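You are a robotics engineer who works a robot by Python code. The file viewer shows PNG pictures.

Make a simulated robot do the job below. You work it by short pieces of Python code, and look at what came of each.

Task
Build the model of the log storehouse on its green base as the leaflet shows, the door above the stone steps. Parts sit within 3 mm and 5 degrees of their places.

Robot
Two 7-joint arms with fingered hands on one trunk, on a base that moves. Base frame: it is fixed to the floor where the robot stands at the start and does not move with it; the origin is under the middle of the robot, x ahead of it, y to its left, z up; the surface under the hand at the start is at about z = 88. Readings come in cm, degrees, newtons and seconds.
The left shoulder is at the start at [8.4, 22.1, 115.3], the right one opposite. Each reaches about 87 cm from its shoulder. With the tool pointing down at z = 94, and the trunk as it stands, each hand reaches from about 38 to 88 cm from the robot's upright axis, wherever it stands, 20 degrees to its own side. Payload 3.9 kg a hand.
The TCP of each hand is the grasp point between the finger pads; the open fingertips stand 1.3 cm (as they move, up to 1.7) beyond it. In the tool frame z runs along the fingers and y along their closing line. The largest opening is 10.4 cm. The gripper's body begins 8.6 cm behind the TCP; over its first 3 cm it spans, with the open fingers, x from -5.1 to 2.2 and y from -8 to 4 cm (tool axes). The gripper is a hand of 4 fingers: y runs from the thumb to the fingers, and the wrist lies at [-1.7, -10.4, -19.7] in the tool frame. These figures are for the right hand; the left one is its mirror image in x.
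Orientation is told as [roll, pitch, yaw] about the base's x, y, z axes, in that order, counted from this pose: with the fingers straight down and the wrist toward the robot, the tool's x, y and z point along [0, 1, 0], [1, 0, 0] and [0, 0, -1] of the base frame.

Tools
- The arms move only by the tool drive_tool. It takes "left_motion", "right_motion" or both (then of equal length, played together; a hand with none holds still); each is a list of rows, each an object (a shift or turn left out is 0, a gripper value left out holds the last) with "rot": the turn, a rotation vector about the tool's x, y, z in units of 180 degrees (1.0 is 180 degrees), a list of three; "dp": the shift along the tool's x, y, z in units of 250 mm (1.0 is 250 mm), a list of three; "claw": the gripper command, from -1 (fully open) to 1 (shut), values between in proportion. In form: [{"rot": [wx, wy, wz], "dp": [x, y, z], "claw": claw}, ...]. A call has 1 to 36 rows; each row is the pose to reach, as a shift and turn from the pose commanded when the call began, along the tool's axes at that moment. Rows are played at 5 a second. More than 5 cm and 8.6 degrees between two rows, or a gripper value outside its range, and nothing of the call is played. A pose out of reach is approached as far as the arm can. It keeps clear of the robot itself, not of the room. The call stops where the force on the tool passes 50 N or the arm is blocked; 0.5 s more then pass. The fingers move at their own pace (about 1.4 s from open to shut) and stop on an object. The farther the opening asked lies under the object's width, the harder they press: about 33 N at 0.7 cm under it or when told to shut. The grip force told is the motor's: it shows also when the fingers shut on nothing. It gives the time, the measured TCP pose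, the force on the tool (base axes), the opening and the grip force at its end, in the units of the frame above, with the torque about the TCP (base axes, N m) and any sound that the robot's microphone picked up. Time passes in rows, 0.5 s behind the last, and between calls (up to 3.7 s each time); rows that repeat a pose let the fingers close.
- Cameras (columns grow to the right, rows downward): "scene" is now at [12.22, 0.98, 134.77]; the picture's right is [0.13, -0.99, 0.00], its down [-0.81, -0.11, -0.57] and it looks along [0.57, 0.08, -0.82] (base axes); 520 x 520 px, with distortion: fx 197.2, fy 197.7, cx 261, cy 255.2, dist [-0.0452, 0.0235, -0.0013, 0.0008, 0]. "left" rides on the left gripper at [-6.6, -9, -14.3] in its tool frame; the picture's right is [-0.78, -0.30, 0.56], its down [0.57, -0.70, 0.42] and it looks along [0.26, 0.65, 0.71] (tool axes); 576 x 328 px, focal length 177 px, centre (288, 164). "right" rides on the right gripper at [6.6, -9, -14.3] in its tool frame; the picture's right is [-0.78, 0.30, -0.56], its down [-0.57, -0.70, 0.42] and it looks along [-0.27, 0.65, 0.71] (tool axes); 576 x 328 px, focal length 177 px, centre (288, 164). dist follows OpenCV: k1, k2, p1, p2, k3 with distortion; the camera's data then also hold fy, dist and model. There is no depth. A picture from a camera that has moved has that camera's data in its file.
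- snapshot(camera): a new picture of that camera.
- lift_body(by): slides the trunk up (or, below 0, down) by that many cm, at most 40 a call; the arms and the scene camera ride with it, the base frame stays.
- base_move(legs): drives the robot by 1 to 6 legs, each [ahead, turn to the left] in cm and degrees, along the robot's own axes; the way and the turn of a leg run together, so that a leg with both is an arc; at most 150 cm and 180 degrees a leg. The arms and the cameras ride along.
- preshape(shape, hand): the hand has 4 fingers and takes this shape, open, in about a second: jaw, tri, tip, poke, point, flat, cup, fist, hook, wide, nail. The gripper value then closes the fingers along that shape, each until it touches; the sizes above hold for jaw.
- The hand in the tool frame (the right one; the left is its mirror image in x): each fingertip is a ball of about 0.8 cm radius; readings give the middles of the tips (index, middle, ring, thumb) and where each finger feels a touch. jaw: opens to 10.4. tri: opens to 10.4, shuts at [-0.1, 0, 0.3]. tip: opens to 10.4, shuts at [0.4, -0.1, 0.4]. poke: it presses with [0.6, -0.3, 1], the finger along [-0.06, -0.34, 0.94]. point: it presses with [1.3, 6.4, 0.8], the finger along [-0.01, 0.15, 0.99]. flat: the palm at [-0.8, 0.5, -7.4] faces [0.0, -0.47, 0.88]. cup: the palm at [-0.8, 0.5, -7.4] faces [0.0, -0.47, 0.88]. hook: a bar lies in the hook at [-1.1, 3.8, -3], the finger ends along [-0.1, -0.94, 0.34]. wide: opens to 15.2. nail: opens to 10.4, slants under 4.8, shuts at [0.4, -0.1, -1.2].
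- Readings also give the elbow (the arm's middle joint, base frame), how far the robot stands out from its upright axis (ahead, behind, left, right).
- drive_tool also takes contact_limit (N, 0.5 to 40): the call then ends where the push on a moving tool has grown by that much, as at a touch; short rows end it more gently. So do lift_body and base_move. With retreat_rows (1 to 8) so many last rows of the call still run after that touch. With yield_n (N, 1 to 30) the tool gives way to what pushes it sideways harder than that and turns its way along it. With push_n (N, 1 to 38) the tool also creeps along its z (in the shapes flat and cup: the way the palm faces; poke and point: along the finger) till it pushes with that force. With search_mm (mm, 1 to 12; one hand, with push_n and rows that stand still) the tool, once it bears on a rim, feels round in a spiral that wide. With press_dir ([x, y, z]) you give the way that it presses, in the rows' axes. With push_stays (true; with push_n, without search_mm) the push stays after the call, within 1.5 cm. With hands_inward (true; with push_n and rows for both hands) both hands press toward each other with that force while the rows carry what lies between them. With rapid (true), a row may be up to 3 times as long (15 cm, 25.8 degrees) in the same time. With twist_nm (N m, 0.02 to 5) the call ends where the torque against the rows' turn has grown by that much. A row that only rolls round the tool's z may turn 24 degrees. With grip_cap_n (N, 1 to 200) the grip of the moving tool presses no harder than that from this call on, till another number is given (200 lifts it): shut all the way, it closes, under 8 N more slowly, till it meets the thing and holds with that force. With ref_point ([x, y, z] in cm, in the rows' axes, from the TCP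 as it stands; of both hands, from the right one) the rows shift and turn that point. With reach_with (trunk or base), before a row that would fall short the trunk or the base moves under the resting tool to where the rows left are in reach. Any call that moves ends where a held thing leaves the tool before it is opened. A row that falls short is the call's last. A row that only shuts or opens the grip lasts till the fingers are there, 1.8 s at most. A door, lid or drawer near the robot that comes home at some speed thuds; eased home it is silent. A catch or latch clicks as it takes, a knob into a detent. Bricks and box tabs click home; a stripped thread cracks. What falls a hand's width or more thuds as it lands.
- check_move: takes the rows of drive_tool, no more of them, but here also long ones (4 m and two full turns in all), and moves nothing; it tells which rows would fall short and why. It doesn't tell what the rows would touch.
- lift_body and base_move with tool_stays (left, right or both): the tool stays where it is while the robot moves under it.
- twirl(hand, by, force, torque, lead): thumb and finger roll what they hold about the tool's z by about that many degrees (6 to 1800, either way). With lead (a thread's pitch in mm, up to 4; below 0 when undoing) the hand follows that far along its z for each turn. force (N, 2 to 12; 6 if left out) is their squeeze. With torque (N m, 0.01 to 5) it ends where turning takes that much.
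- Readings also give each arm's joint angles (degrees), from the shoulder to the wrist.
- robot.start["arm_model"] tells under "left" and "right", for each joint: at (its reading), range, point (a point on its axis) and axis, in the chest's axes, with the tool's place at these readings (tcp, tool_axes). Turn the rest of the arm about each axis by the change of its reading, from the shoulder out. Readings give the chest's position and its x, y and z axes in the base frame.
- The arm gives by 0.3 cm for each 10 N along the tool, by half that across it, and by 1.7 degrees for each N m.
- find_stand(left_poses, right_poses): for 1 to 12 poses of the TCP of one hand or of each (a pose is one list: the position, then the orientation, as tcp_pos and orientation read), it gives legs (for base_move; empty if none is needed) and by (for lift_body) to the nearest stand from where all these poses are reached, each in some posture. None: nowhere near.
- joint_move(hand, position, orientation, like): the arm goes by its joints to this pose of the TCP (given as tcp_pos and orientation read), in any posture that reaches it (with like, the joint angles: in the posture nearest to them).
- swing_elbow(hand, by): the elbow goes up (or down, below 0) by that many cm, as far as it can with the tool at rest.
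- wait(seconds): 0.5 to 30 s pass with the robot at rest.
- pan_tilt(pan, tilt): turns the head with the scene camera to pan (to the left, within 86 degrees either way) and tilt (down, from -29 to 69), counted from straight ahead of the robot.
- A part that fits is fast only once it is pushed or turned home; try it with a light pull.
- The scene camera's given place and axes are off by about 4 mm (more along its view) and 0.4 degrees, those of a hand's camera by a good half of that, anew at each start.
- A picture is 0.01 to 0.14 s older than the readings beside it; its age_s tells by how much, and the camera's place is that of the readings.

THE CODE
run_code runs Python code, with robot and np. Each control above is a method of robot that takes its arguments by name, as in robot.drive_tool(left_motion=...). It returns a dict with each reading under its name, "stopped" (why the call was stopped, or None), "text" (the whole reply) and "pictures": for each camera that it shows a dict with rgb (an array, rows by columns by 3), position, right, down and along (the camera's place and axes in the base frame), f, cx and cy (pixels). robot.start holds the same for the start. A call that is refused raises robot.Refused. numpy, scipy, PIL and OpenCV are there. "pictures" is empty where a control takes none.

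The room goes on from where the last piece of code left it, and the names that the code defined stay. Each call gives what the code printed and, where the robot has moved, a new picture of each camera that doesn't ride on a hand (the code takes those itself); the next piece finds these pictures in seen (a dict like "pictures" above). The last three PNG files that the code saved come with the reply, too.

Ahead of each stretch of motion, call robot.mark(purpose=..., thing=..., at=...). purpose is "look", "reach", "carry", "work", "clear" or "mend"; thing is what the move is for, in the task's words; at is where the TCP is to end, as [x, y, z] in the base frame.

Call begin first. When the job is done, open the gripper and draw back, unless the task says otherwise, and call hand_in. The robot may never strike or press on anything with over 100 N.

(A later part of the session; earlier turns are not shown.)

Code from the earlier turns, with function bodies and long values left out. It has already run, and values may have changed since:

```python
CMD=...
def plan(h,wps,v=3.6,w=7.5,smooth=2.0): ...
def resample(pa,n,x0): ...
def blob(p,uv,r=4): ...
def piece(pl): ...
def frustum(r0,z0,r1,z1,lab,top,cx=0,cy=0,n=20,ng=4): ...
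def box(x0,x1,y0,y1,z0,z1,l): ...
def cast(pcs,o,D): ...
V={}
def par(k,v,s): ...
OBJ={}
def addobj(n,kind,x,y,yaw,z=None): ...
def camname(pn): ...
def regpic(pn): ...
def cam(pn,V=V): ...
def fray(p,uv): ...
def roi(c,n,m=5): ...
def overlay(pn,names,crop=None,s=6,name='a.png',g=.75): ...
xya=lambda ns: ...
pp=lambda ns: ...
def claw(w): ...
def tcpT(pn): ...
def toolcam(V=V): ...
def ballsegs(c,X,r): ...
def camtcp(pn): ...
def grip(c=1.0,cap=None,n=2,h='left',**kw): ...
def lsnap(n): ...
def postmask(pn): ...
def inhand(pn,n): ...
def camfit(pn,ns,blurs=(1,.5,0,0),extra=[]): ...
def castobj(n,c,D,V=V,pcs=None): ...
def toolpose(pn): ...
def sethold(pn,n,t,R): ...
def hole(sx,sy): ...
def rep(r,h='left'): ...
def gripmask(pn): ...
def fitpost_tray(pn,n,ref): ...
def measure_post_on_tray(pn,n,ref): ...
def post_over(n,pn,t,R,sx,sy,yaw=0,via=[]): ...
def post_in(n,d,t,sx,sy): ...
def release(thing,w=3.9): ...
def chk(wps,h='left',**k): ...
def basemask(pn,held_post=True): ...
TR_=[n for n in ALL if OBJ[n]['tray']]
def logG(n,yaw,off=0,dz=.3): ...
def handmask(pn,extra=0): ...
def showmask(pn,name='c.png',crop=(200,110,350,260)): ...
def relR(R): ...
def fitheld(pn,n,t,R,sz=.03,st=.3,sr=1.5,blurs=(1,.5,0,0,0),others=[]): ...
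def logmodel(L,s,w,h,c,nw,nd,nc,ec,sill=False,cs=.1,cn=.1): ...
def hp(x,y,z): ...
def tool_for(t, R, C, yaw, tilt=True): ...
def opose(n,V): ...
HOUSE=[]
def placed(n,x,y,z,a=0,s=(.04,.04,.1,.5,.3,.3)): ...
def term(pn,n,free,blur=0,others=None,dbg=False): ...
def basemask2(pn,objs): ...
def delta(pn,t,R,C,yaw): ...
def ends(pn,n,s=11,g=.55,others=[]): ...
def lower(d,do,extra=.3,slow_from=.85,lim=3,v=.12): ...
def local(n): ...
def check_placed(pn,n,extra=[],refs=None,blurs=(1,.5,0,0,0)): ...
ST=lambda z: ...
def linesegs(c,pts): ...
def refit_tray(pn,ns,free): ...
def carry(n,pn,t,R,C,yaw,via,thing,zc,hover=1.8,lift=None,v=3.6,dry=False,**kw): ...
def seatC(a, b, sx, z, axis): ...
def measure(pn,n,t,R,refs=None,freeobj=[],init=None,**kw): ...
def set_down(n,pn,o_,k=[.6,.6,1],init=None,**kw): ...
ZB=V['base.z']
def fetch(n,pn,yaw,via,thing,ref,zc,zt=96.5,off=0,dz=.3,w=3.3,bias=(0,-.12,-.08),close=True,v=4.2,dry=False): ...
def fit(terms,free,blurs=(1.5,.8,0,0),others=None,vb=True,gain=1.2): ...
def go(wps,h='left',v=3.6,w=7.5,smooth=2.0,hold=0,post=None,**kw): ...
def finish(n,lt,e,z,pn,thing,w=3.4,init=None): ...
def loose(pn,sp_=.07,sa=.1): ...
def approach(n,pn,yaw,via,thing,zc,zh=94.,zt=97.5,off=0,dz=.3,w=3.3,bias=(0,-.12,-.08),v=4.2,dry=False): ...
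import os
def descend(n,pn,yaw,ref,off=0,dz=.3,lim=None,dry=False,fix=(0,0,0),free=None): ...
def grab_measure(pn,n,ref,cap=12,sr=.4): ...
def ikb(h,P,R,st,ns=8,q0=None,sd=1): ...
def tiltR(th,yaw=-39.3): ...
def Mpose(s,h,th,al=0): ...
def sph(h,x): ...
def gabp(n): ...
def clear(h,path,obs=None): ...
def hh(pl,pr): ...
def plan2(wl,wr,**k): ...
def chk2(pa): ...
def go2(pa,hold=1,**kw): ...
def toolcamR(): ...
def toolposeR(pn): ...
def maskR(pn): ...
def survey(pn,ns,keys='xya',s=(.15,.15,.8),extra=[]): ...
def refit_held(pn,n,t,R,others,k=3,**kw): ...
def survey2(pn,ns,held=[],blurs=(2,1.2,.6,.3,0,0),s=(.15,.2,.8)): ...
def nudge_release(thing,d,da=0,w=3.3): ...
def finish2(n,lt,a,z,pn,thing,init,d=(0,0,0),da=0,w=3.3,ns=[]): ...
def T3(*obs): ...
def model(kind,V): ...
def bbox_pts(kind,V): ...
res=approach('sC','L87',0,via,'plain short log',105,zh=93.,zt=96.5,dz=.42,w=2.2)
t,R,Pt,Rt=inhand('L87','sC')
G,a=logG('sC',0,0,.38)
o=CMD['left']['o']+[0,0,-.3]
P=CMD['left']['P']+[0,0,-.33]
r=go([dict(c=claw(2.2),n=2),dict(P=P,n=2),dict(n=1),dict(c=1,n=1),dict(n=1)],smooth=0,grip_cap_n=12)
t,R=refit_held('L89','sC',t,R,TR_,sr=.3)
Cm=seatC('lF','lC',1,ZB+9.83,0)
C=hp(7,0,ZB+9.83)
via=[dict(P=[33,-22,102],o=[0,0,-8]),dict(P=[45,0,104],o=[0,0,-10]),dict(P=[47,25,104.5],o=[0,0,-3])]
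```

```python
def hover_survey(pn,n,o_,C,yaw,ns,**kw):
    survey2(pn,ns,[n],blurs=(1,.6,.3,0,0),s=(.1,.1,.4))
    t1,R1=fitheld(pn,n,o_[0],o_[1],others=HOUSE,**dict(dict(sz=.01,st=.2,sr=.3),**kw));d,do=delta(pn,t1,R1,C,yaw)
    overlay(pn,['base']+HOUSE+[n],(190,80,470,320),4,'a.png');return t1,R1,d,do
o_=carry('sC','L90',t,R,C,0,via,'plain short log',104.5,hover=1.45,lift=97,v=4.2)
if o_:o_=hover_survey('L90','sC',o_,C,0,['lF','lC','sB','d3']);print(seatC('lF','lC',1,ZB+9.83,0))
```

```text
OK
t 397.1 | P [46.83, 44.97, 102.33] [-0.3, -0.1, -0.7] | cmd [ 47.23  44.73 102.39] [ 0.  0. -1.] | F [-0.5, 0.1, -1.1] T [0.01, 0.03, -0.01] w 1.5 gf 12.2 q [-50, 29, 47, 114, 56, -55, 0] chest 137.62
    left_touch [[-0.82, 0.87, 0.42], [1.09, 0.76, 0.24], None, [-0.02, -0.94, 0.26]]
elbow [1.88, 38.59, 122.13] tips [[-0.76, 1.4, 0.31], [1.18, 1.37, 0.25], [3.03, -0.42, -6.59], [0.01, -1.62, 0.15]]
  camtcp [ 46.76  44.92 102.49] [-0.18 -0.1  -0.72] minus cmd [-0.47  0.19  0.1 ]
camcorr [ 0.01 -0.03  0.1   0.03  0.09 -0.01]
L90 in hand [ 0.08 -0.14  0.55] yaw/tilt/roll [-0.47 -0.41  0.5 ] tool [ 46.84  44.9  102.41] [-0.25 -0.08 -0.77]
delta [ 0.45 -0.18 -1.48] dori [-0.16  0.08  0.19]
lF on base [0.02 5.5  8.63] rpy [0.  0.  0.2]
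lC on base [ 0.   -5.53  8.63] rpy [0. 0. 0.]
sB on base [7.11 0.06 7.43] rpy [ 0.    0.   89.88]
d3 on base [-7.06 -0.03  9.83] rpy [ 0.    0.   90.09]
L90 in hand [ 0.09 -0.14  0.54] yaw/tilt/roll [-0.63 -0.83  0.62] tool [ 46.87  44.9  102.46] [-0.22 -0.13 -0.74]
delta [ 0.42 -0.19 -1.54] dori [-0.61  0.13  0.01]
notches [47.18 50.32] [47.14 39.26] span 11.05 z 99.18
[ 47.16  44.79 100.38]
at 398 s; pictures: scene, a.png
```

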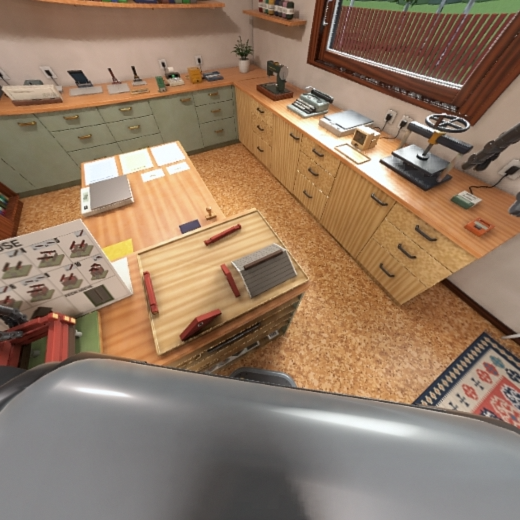

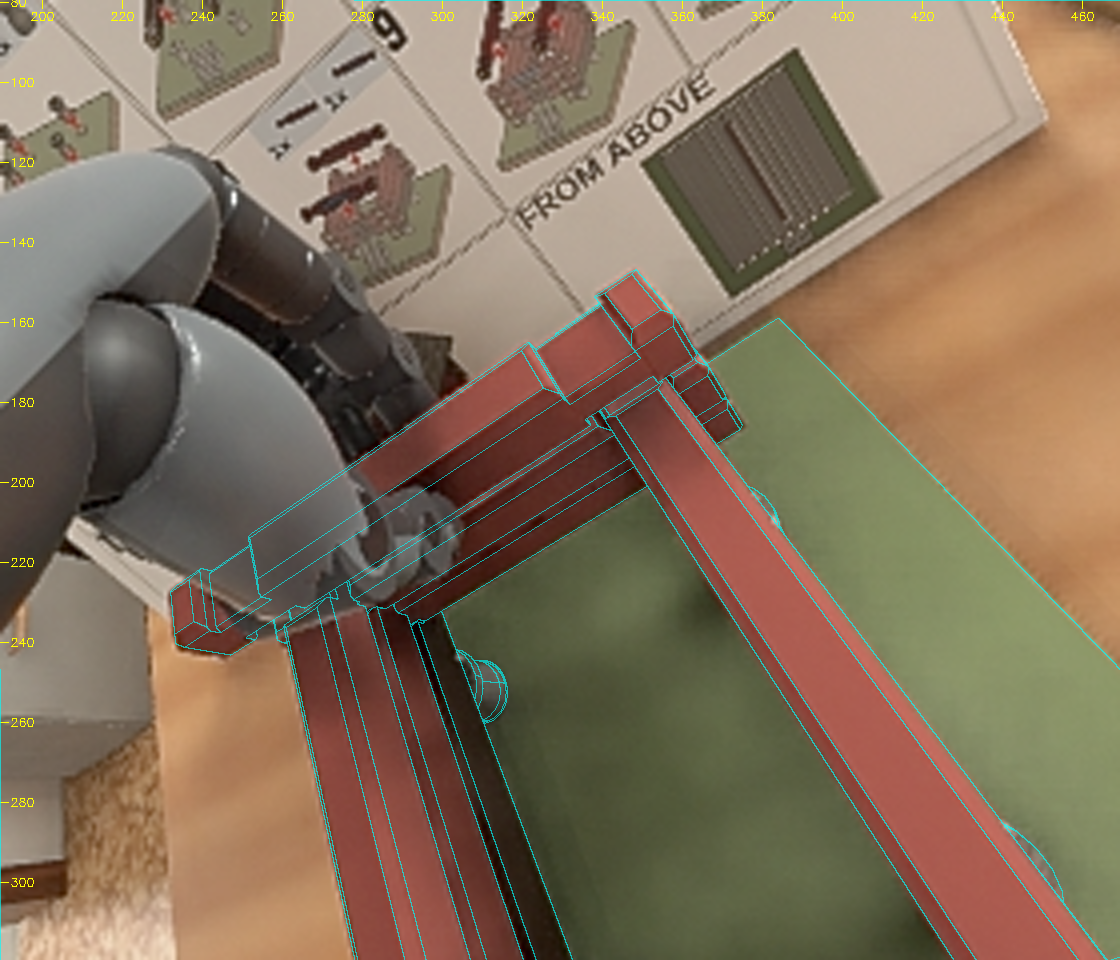

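```python
t1,R1,d,do=o_;do=np.array([0.,.1,.15])
t2,R2,lt,e=set_down('sC','L91',(t1,R1,d,do),init='L90',slow_from=.75,v=.15,lim=3)
```

```text
t 402.3 | P [47.31, 44.7, 100.91] [-0.3, -0.1, -0.7] | cmd [ 47.64  44.54 100.91] [ 0.   0.1 -0.9] | F [0.1, 0.3, 0.8] T [0.0, 0.0, 0.04] w 1.45 gf 12.2 q [-49, 29, 45, 112, 54, -54, 0] chest 137.61
   STOP: stopped in row 11 (left hand): the force on the tool changed by as much as was asked; the commanded pose now lies on the row's line, as far along as the tool got
    left_touch [[-0.78, 0.95, 0.42], [1.17, 0.75, 0.27], None, [0.1, -0.91, 0.23]]
height above seat 0.06
tips [[-0.76, 1.4, 0.31], [1.16, 1.34, 0.22], [3.03, -0.42, -6.59], [0.15, -1.62, 0.15]]
  camtcp [ 47.45  44.67 100.82] [-0.3  -0.14 -0.67] minus cmd [-0.19  0.13 -0.09]
camcorr [-0.06 -0.04  0.04 -0.02  0.02  0.02]
L91 in hand [ 0.1  -0.11  0.56] yaw/tilt/roll [-0.23 -0.32  0.94] tool [ 47.52  44.71 100.83] [-0.3  -0.11 -0.68]
sC on base [7.26 0.   9.72] rpy [ 0.83 -0.02 89.66]
at 403 s; pictures: scene, a.png, b.png
```

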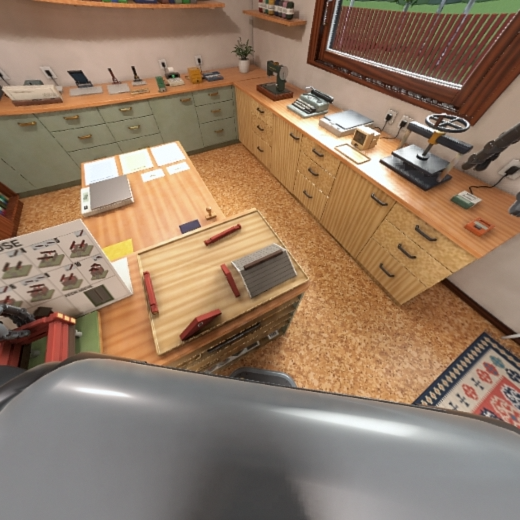

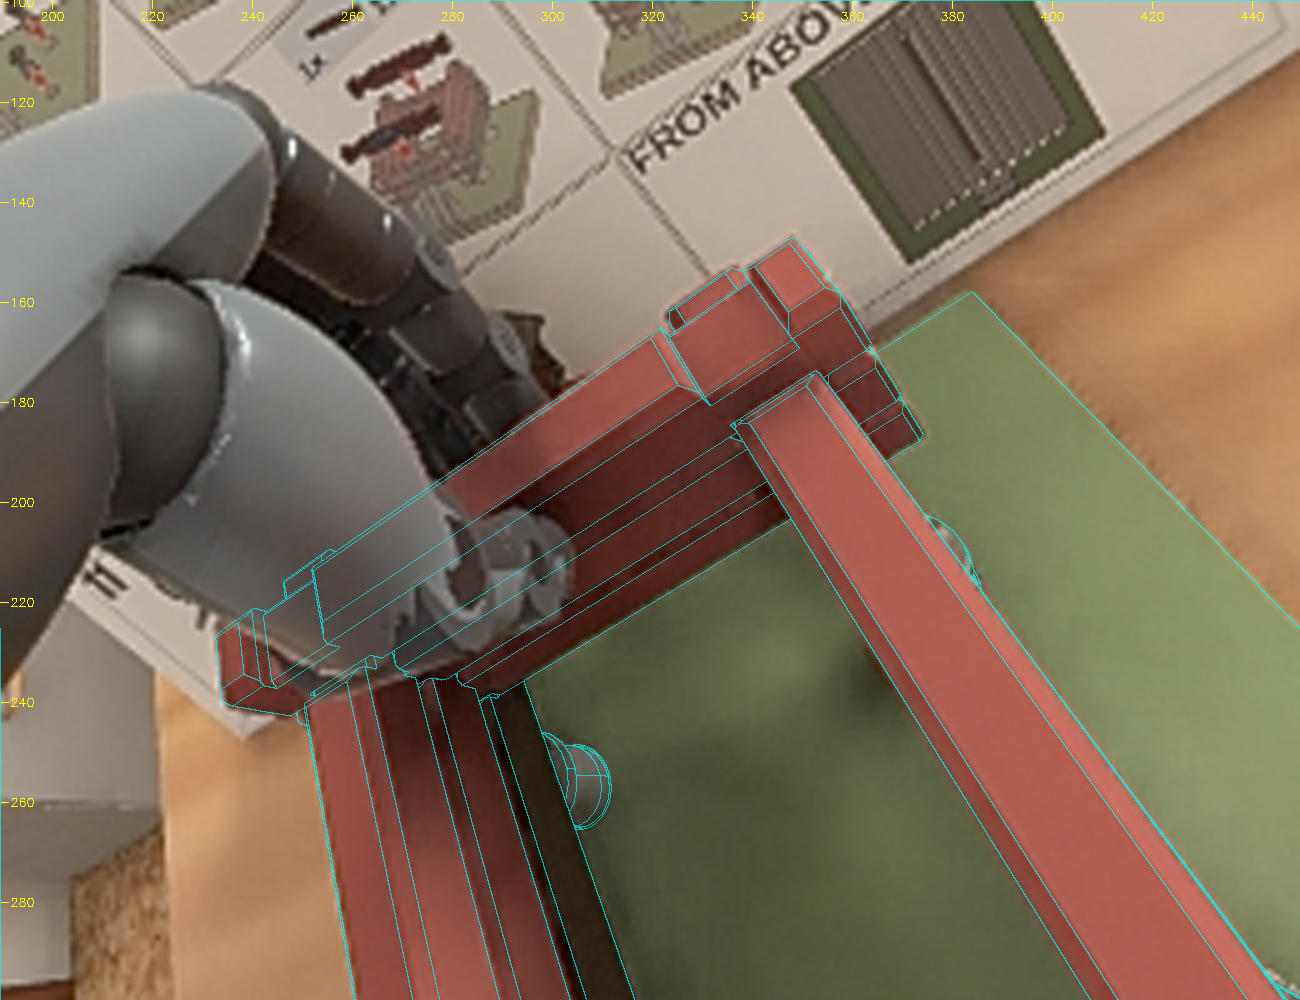

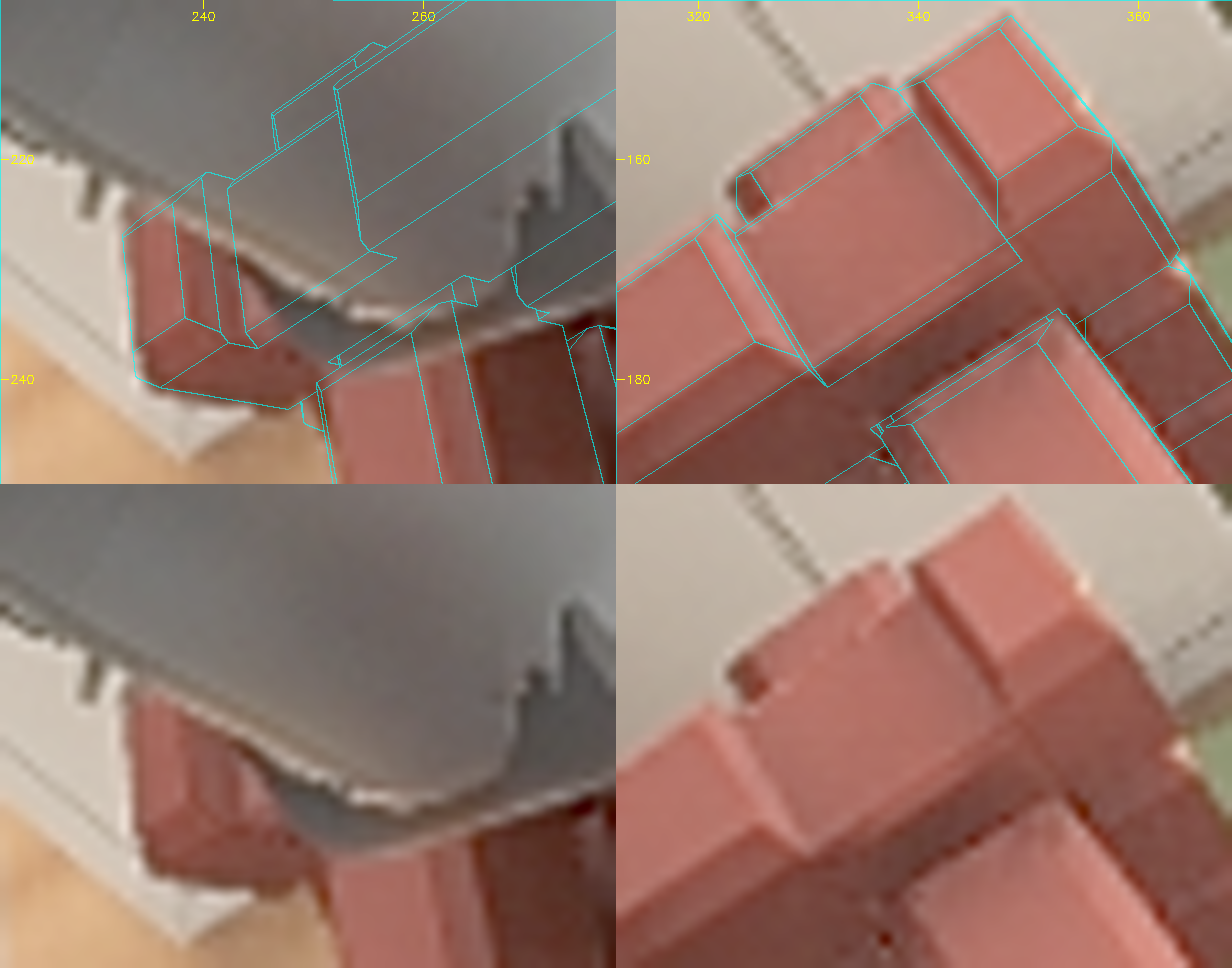

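```python
lt=np.array([7.19,-.05,9.83])
finish2('sC',lt,89.8,9.83,'L92','plain short log','L91',d=(-.17,0,.06),ns=['sB','lF','lC'])
```

```text
t 404.9 | P [47.36, 44.58, 100.79] [-0.3, -0.1, -0.7] | cmd [ 47.47  44.54 100.97] [ 0.   0.1 -0.9] | F [0.2, 0.11, 0.0] T [0.0, 0.02, 0.02] w 3.37 gf 0.0 q [-49, 29, 45, 113, 54, -54, 0] chest 137.62
  camtcp [ 47.25  44.69 100.96] [-0.25 -0.21 -0.65] minus cmd [-0.23  0.16 -0.01]
sC on base [ 7.05 -0.03  9.85] rpy [ 0.12 -0.12 89.86]
sC on base [ 7.03 -0.04  9.83] rpy [ 0.    0.   89.75]
sB on base [7.08 0.02 7.43] rpy [ 0.    0.   89.94]
lF on base [0.   5.45 8.63] rpy [0.   0.   0.21]
lC on base [-0.04 -5.54  8.63] rpy [ 0.    0.   -0.19]
at 405 s; pictures: scene, c.png
```

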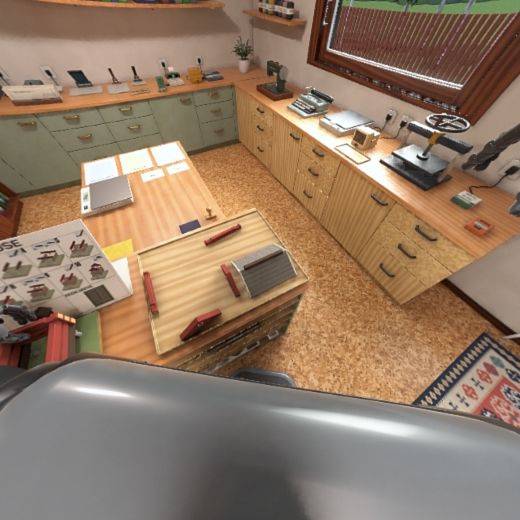

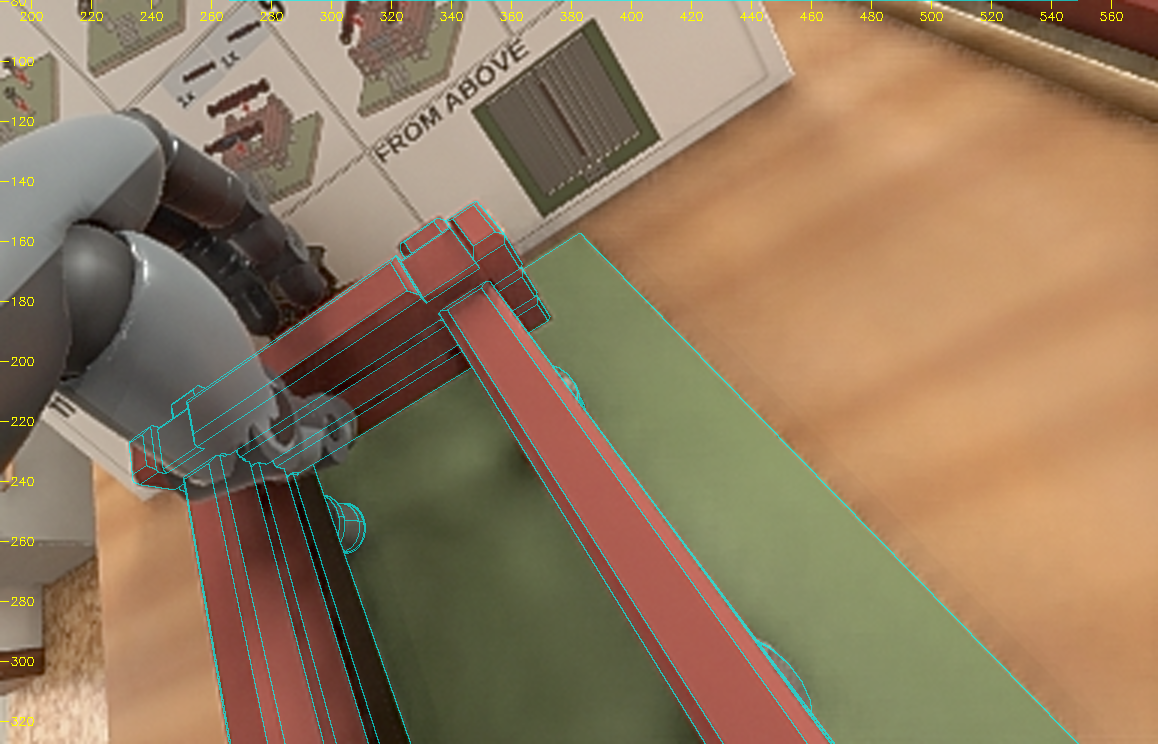

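```python
G,a=logG('lA',-90,0,.28);via=[dict(P=[47,27,103.5],o=[0,0,-55])]
pth=plan('left',[dict(P=[47.4,44.5,105],v=3)]+via+[dict(P=[G[0],G[1],97.5],o=[0,0,a]),dict(P=G)]);print(clear('left',pth))
res=approach('lA','L93',-90,via,'long red log',105,zh=93.2,zt=97.5,dz=.28,w=3.1)
if res:
    descend('lA','L93',-90,['g1','g2','lD'],dz=.28,dry=True);overlay('L93',TR_,(190,100,450,300),5,'a.png')
```

```text
{'roof': (np.float64(26.0), 17, 4), 'gab': (np.float64(19.0), 17, 3), 'leaf': (np.float64(2.9), 17, 9)}
OK [49.5  15.66 90.37] -91.64009545488045
t 411.5 | P [49.39, 15.77, 93.13] [-0.1, -0.1, -91.5] | cmd [49.5  15.66 93.2 ] [  0.    0.  -91.6] | F [0.0, 0.2, -0.6] T [-0.01, -0.01, -0.01] w 3.12 gf 0.0 q [-23, 48, 14, 104, 85, -71, -68] chest 137.57
elbow [18.33, 37.01, 119.79] tips [[-0.87, 2.34, 0.44], [1.15, 2.27, 0.45], [2.98, -0.62, -5.4], [0.03, -2.48, 0.25]]
  camtcp [49.44 15.6  93.19] [ -0.06  -0.15 -91.44] minus cmd [-0.05 -0.06 -0.01]
lA [49.66 15.83 89.82] -0.54
shift [ 0.08  0.28 -2.64] turn -0.05
at 412 s; pictures: scene, b.png, a.png
```

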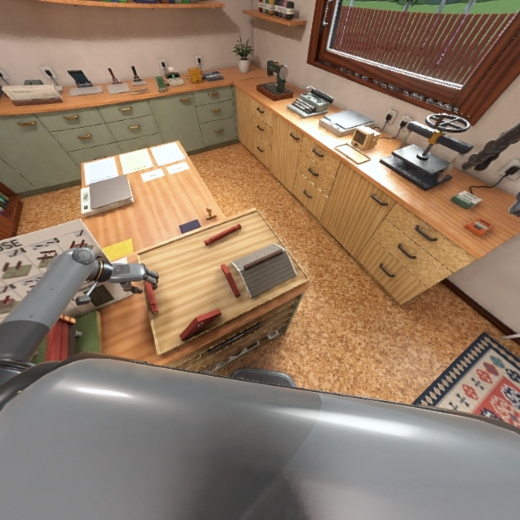

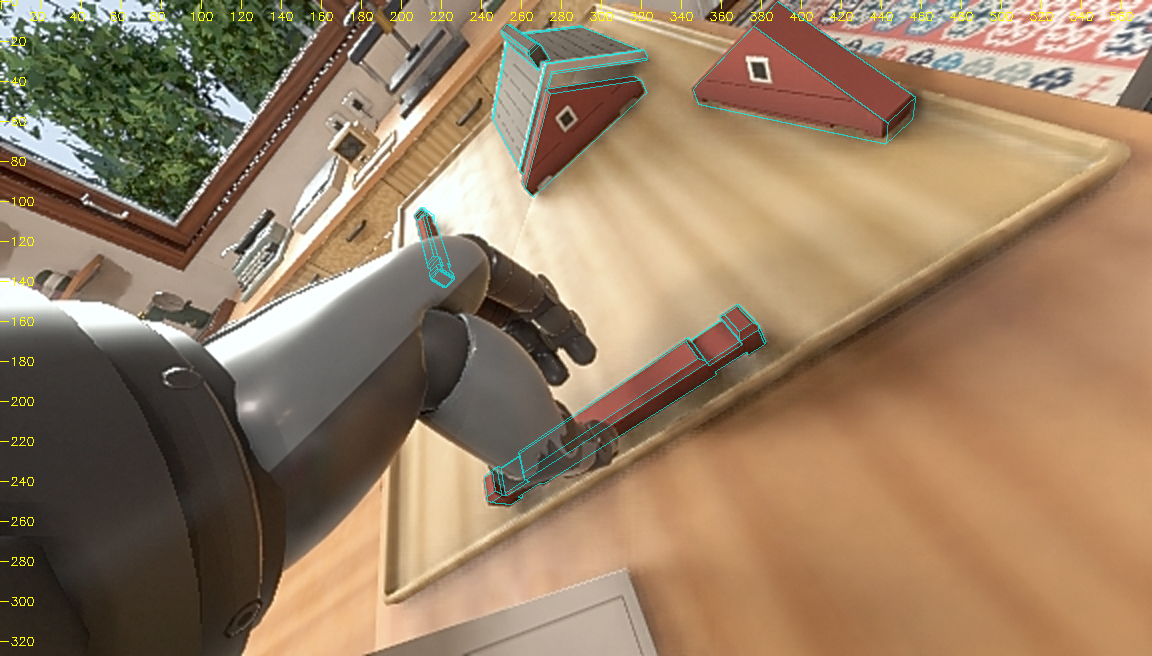

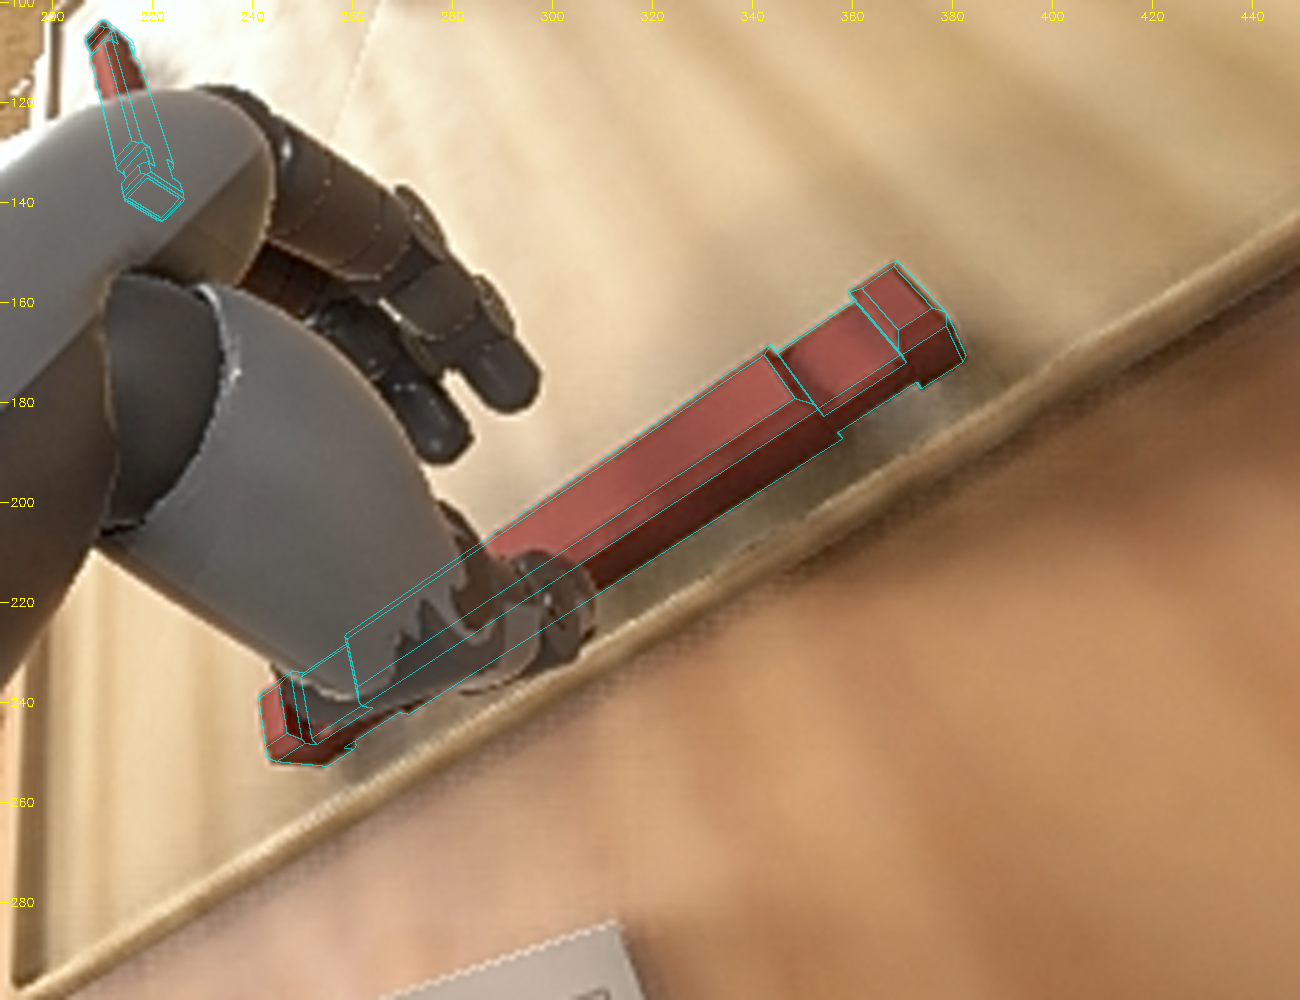

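```python
descend('lA','L93',-90,['g1','g2','lD'],dz=.22,fix=(0,-.08,0))
t,R=grab_measure('L94','lA',['g1','g2','roof']);t,R=refit_held('L94','lA',t,R,TR_,sr=.3);overlay('L94',['lA'],name='b.png')
Cm=seatC('d3','sC',1,ZB+11.03,1);C=hp(0,5.49,ZB+11.03);print(Cm,C)
if .15<t[2]<.75:
    via=[dict(P=[42,23,104.5],o=[0,0,-91])]
    o_=carry('lA','L95',t,R,C,-90,via,'long red log',105.7,hover=1.45,lift=96,v=4.2)
    if o_:o_=hover_survey('L95','lA',o_,C,-90,['d3','sC','lF']);print(seatC('d3','sC',1,ZB+11.03,1))
```

```text
lA [49.7  15.87 89.82] -0.54
shift [ 0.09  0.21 -2.71] turn -0.01
t 416.7 | P [49.34, 16.06, 90.45] [0.0, -0.1, -91.4] | cmd [49.58 15.87 90.49] [  0.    0.  -91.6] | F [0.0, 0.43, 0.22] T [0.04, 0.0, -0.01] w 1.28 gf 11.9 q [-22, 47, 12, 100, 84, -69, -71] chest 137.55
    left_touch [[-0.84, 0.44, 0.43], [1.16, 0.44, 0.39], None, [0.11, -1.47, 0.37]]
tips [[-0.73, 1.01, 0.37], [1.11, 0.92, 0.43], [3.01, -0.65, -5.71], [0.03, -2.0, 0.34]]
  camtcp [49.41 15.88 90.61] [ -0.05  -0.04 -91.41] minus cmd [-0.17  0.01  0.12]
L94 in hand [ 0.22 -0.66  0.7 ] yaw/tilt/roll [-2.1   0.06  0.81] tool [49.4  15.89 90.51] [ -0.02  -0.04 -91.43]
L94 in hand [ 0.19 -0.67  0.7 ] yaw/tilt/roll [-2.18  0.03  1.22] tool [49.4  15.89 90.51] [ -0.02  -0.04 -91.43]
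notches [33.09 50.29] [47.22 50.25] span 14.13 z 100.38
[ 40.15  50.27 101.58] [ 40.16  50.3  101.58]
OK
t 422.4 | P [39.56, 49.85, 103.49] [0.2, -0.2, -91.8] | cmd [ 39.94  49.63 103.73] [  0.    0.  -92.3] | F [-0.2, -0.4, -0.5] T [-0.01, -0.02, 0.01] w 1.02 gf 12.1 q [-46, 51, 54, 78, 103, -102, -105] chest 137.59
    left_touch [[-0.85, 0.37, 0.34], [1.14, 0.29, 0.43], None, [0.0, -1.45, 0.32]]
elbow [11.3, 42.35, 127.8] tips [[-0.87, 0.85, 0.37], [1.11, 0.92, 0.43], [3.02, -0.56, -6.42], [0.03, -2.0, 0.34]]
  camtcp [ 39.74  49.6  103.56] [  0.13  -0.1  -91.89] minus cmd [-0.2  -0.03 -0.17]
camcorr [ 0.08 -0.06 -0.05 -0.07 -0.17  0.04]
L95 in hand [ 0.22 -0.66  0.7 ] yaw/tilt/roll [-2.76 -0.09  1.28] tool [ 39.69  49.62 103.6 ] [  0.3   -0.13 -91.81]
delta [ 0.21  0.03 -1.33] dori [-0.39  0.13 -1.05]
d3 on base [-6.97 -0.03  9.83] rpy [ 0.    0.   89.84]
sC on base [ 7.05 -0.08  9.83] rpy [ 0.    0.   89.72]
lF on base [0.07 5.48 8.63] rpy [ 0.    0.   -0.08]
L95 in hand [ 0.23 -0.66  0.7 ] yaw/tilt/roll [-2.77 -0.11  1.34] tool [ 39.75  49.61 103.59] [  0.23  -0.12 -91.88]
delta [ 0.14  0.04 -1.31] dori [-0.34  0.12 -0.99]
notches [33.21 50.3 ] [47.23 50.22] span 14.02 z 100.38
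[ 40.22  50.26 101.58]
at 423 s; pictures: scene, b.png, a.png
```

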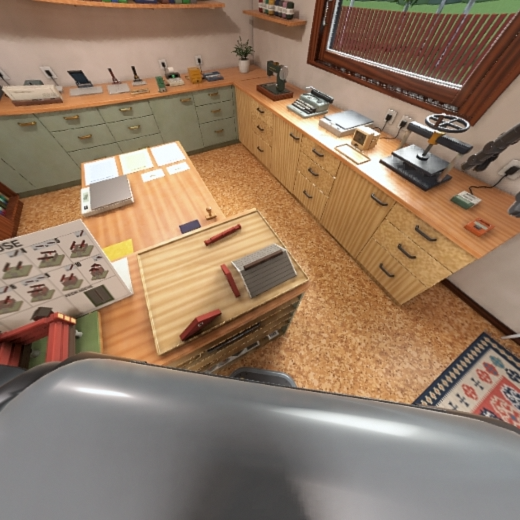

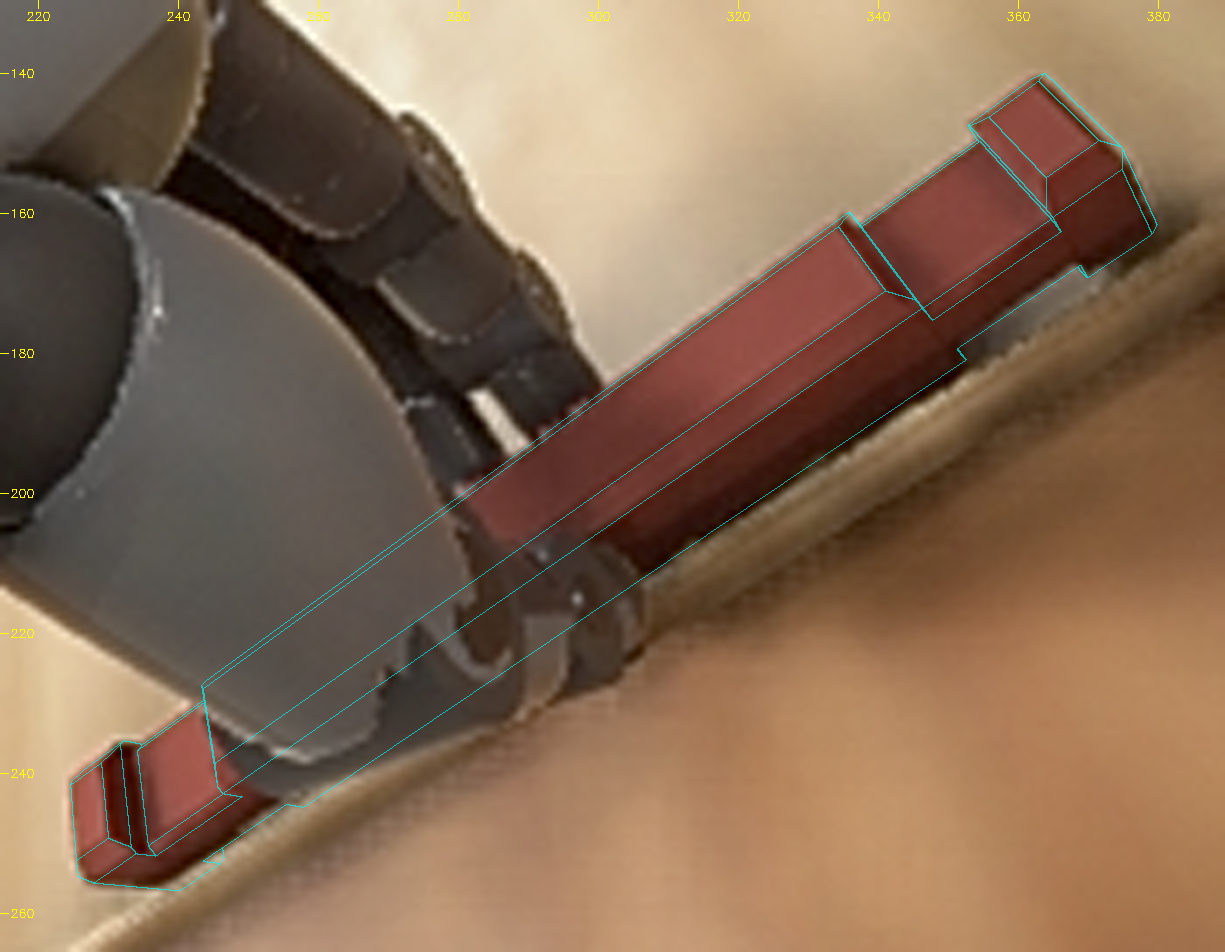

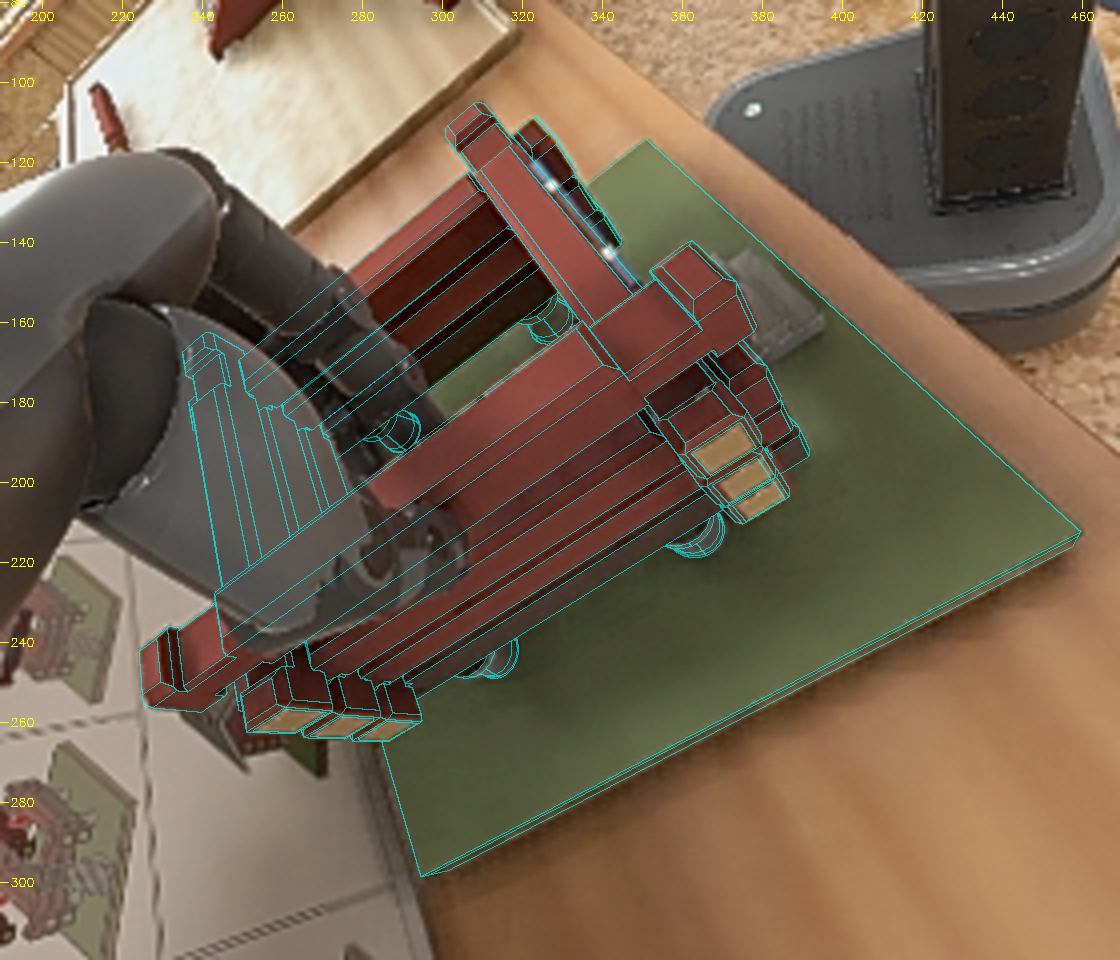

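```python
t2,R2,lt,e=set_down('lA','L96',o_,init='L95',slow_from=.75,v=.15,lim=3)
```

```text
t 427.9 | P [39.7, 49.95, 102.08] [-0.2, 0.1, -93.1] | cmd [ 40.08  49.67 102.11] [ -0.2   0.1 -93.3] | F [0.6, 0.6, 0.7] T [-0.02, 0.02, 0.0] w 1.18 gf 11.8 q [-45, 52, 52, 76, 101, -102, -107] chest 137.59
   STOP: stopped in row 12 (left hand): the force on the tool changed by as much as was asked; the commanded pose now lies on the row's line, as far along as the tool got
    left_touch [[-0.82, 0.42, 0.37], [1.05, 0.37, 0.45], None, [-0.01, -1.39, 0.21]]
height above seat -0.3
tips [[-0.77, 1.02, 0.46], [1.11, 0.92, 0.43], [3.02, -0.56, -6.42], [0.01, -2.04, 0.17]]
  camtcp [ 39.8   49.66 102.21] [ -0.27  -0.03 -92.99] minus cmd [-0.28 -0.01  0.1 ]
camcorr [-0.08  0.01 -0.02 -0.06  0.03  0.11]
L96 in hand [ 0.24 -0.58  0.7 ] yaw/tilt/roll [-2.9  -0.49  1.94] tool [ 39.87  49.67 102.25] [ -0.2    0.06 -93.05]
lA on base [-0.02  5.43 11.01] rpy [ 1.99 -0.29 -0.05]
at 428 s; pictures: scene, a.png, b.png
```

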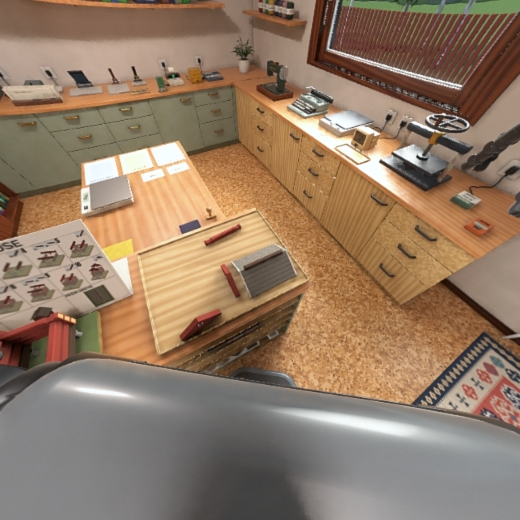

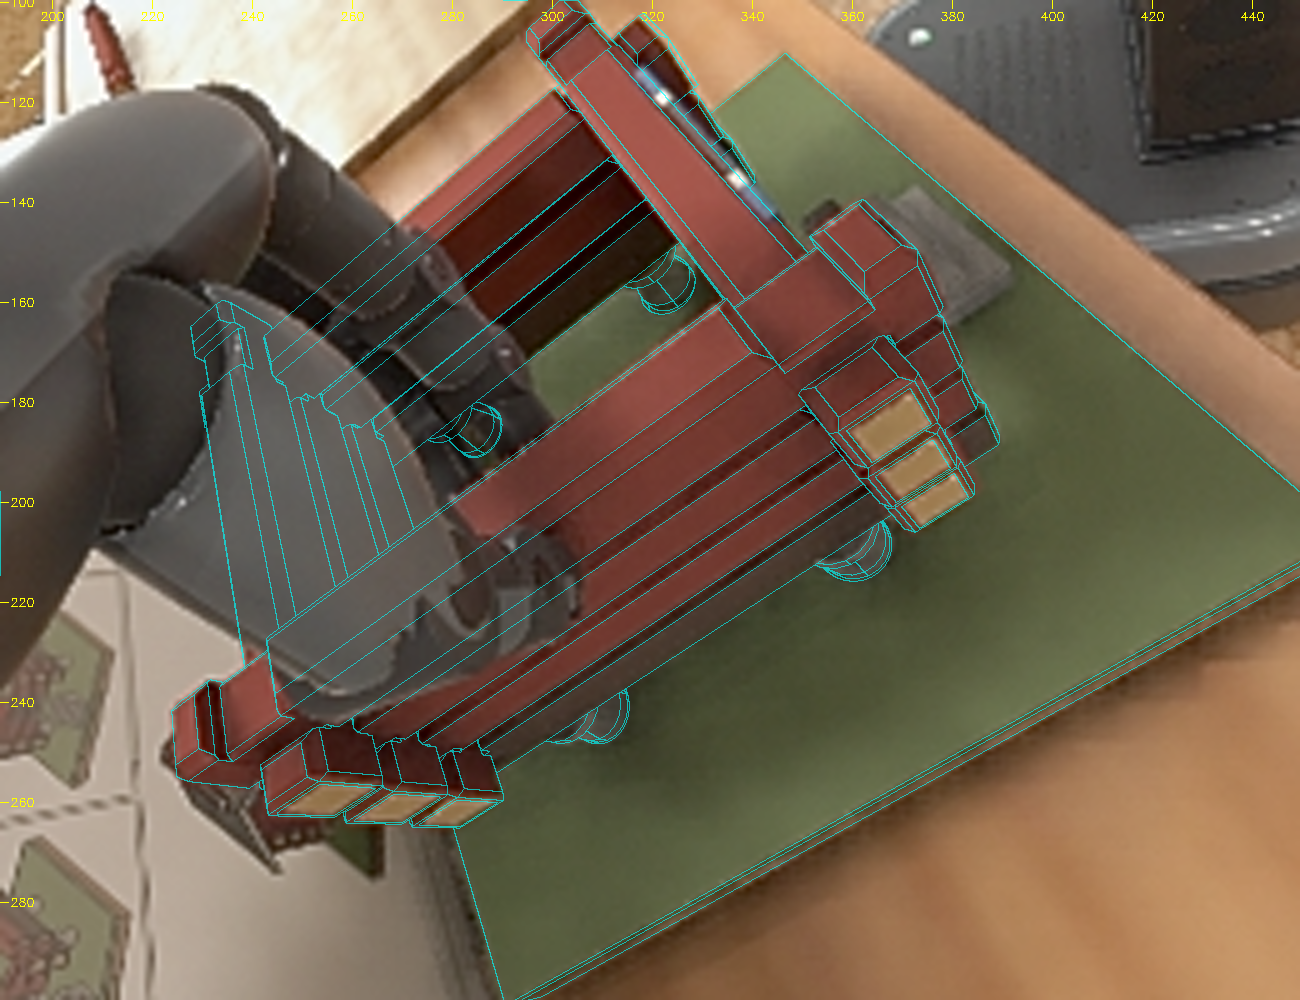

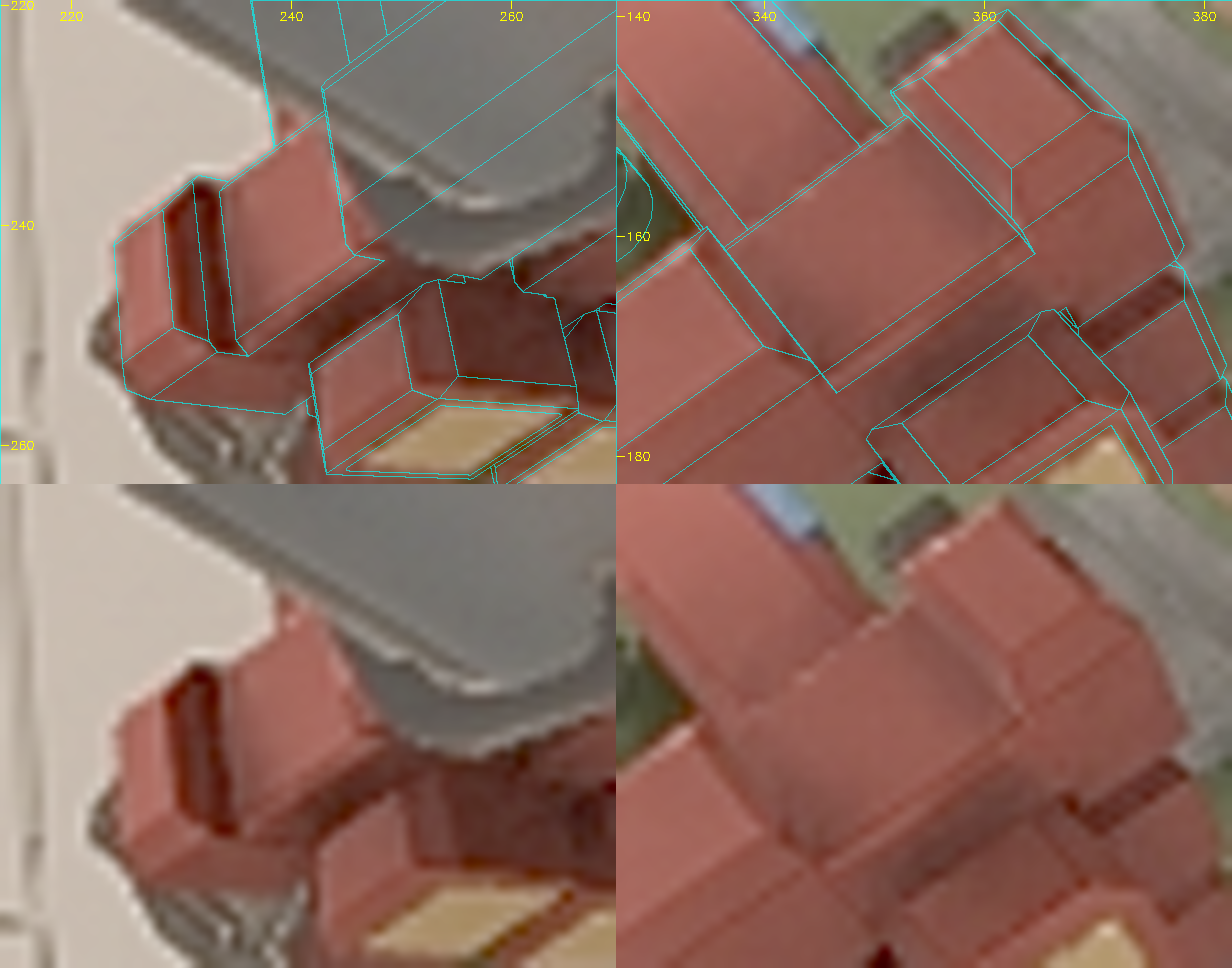

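```python
finish2('lA',lt,0,11.03,'L97','long red log','L96',w=3.9,ns=['d3','sC','lF','lC','d2','sB']);os.replace('c.png','c0.png')
if abs(V['lA.y']-5.5)<.2 and abs(V['lA.x'])<.2:
    res=approach('lD','L98',0,[dict(P=[44,24,105.5],o=[0,0,-60]),dict(P=[58,-10,100],o=[0,0,-5])],'long red log',106,zh=93.2,zt=96.5,dz=.15,w=3.3)
    if res:
        descend('lD','L98',0,['roof'],dz=.15,dry=True);overlay('L98',TR_,(190,100,450,300),5,'a.png')
```

```text
t 430.0 | P [39.72, 49.95, 102.04] [-0.2, 0.1, -93.1] | cmd [ 40.08  49.67 102.11] [ -0.2   0.1 -93.3] | F [0.05, 0.18, 0.34] T [0.0, 0.02, 0.01] w 4.02 gf 0.0 q [-45, 52, 52, 76, 101, -102, -107] chest 137.59
  camtcp [ 39.81  49.68 102.17] [ -0.29  -0.04 -93.01] minus cmd [-0.27  0.01  0.06]
lA on base [-0.02  5.44 11.02] rpy [ 0.16 -0.13 -0.12]
lA on base [-0.01  5.49 11.03] rpy [ 0.    0.   -0.21]
d3 on base [-6.93  0.04  9.83] rpy [ 0.    0.   90.07]
sC on base [ 7.04 -0.07  9.83] rpy [ 0.    0.   89.83]
lF on base [0.09 5.49 8.63] rpy [ 0.    0.   -0.11]
lC on base [ 0.02 -5.52  8.63] rpy [ 0.    0.   -0.09]
d2 on base [-6.94  0.03  7.43] rpy [ 0.    0.   89.55]
sB on base [7.09 0.02 7.43] rpy [ 0.    0.   89.96]
OK [ 62.38 -18.87  90.24] 5.767223763315985
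t 437.2 | P [62.29, -18.6, 93.79] [0.0, 0.0, 5.7] | cmd [ 62.38 -18.87  93.2 ] [0.  0.  5.8] | F [0.3, -0.5, 0.0] T [0.03, -0.02, 0.01] w 3.13 gf 0.0 q [30, 12, -21, 64, -13, -72, 69] chest 137.59
elbow [28.18, 6.99, 114.66] tips [[-0.91, 2.5, 0.37], [1.06, 2.42, 0.42], [2.91, -0.77, -5.4], [0.06, -2.44, 0.25]]
  camtcp [ 62.35 -18.67  93.7 ] [-0.16 -0.12  5.75] minus cmd [-0.03  0.21  0.5 ]
lD [ 62.44 -18.6   89.82] -83.03
shift [ 0.05 -0.06 -3.4 ] turn 0.02
at 438 s; pictures: scene, c0.png, b.png, a.png
```

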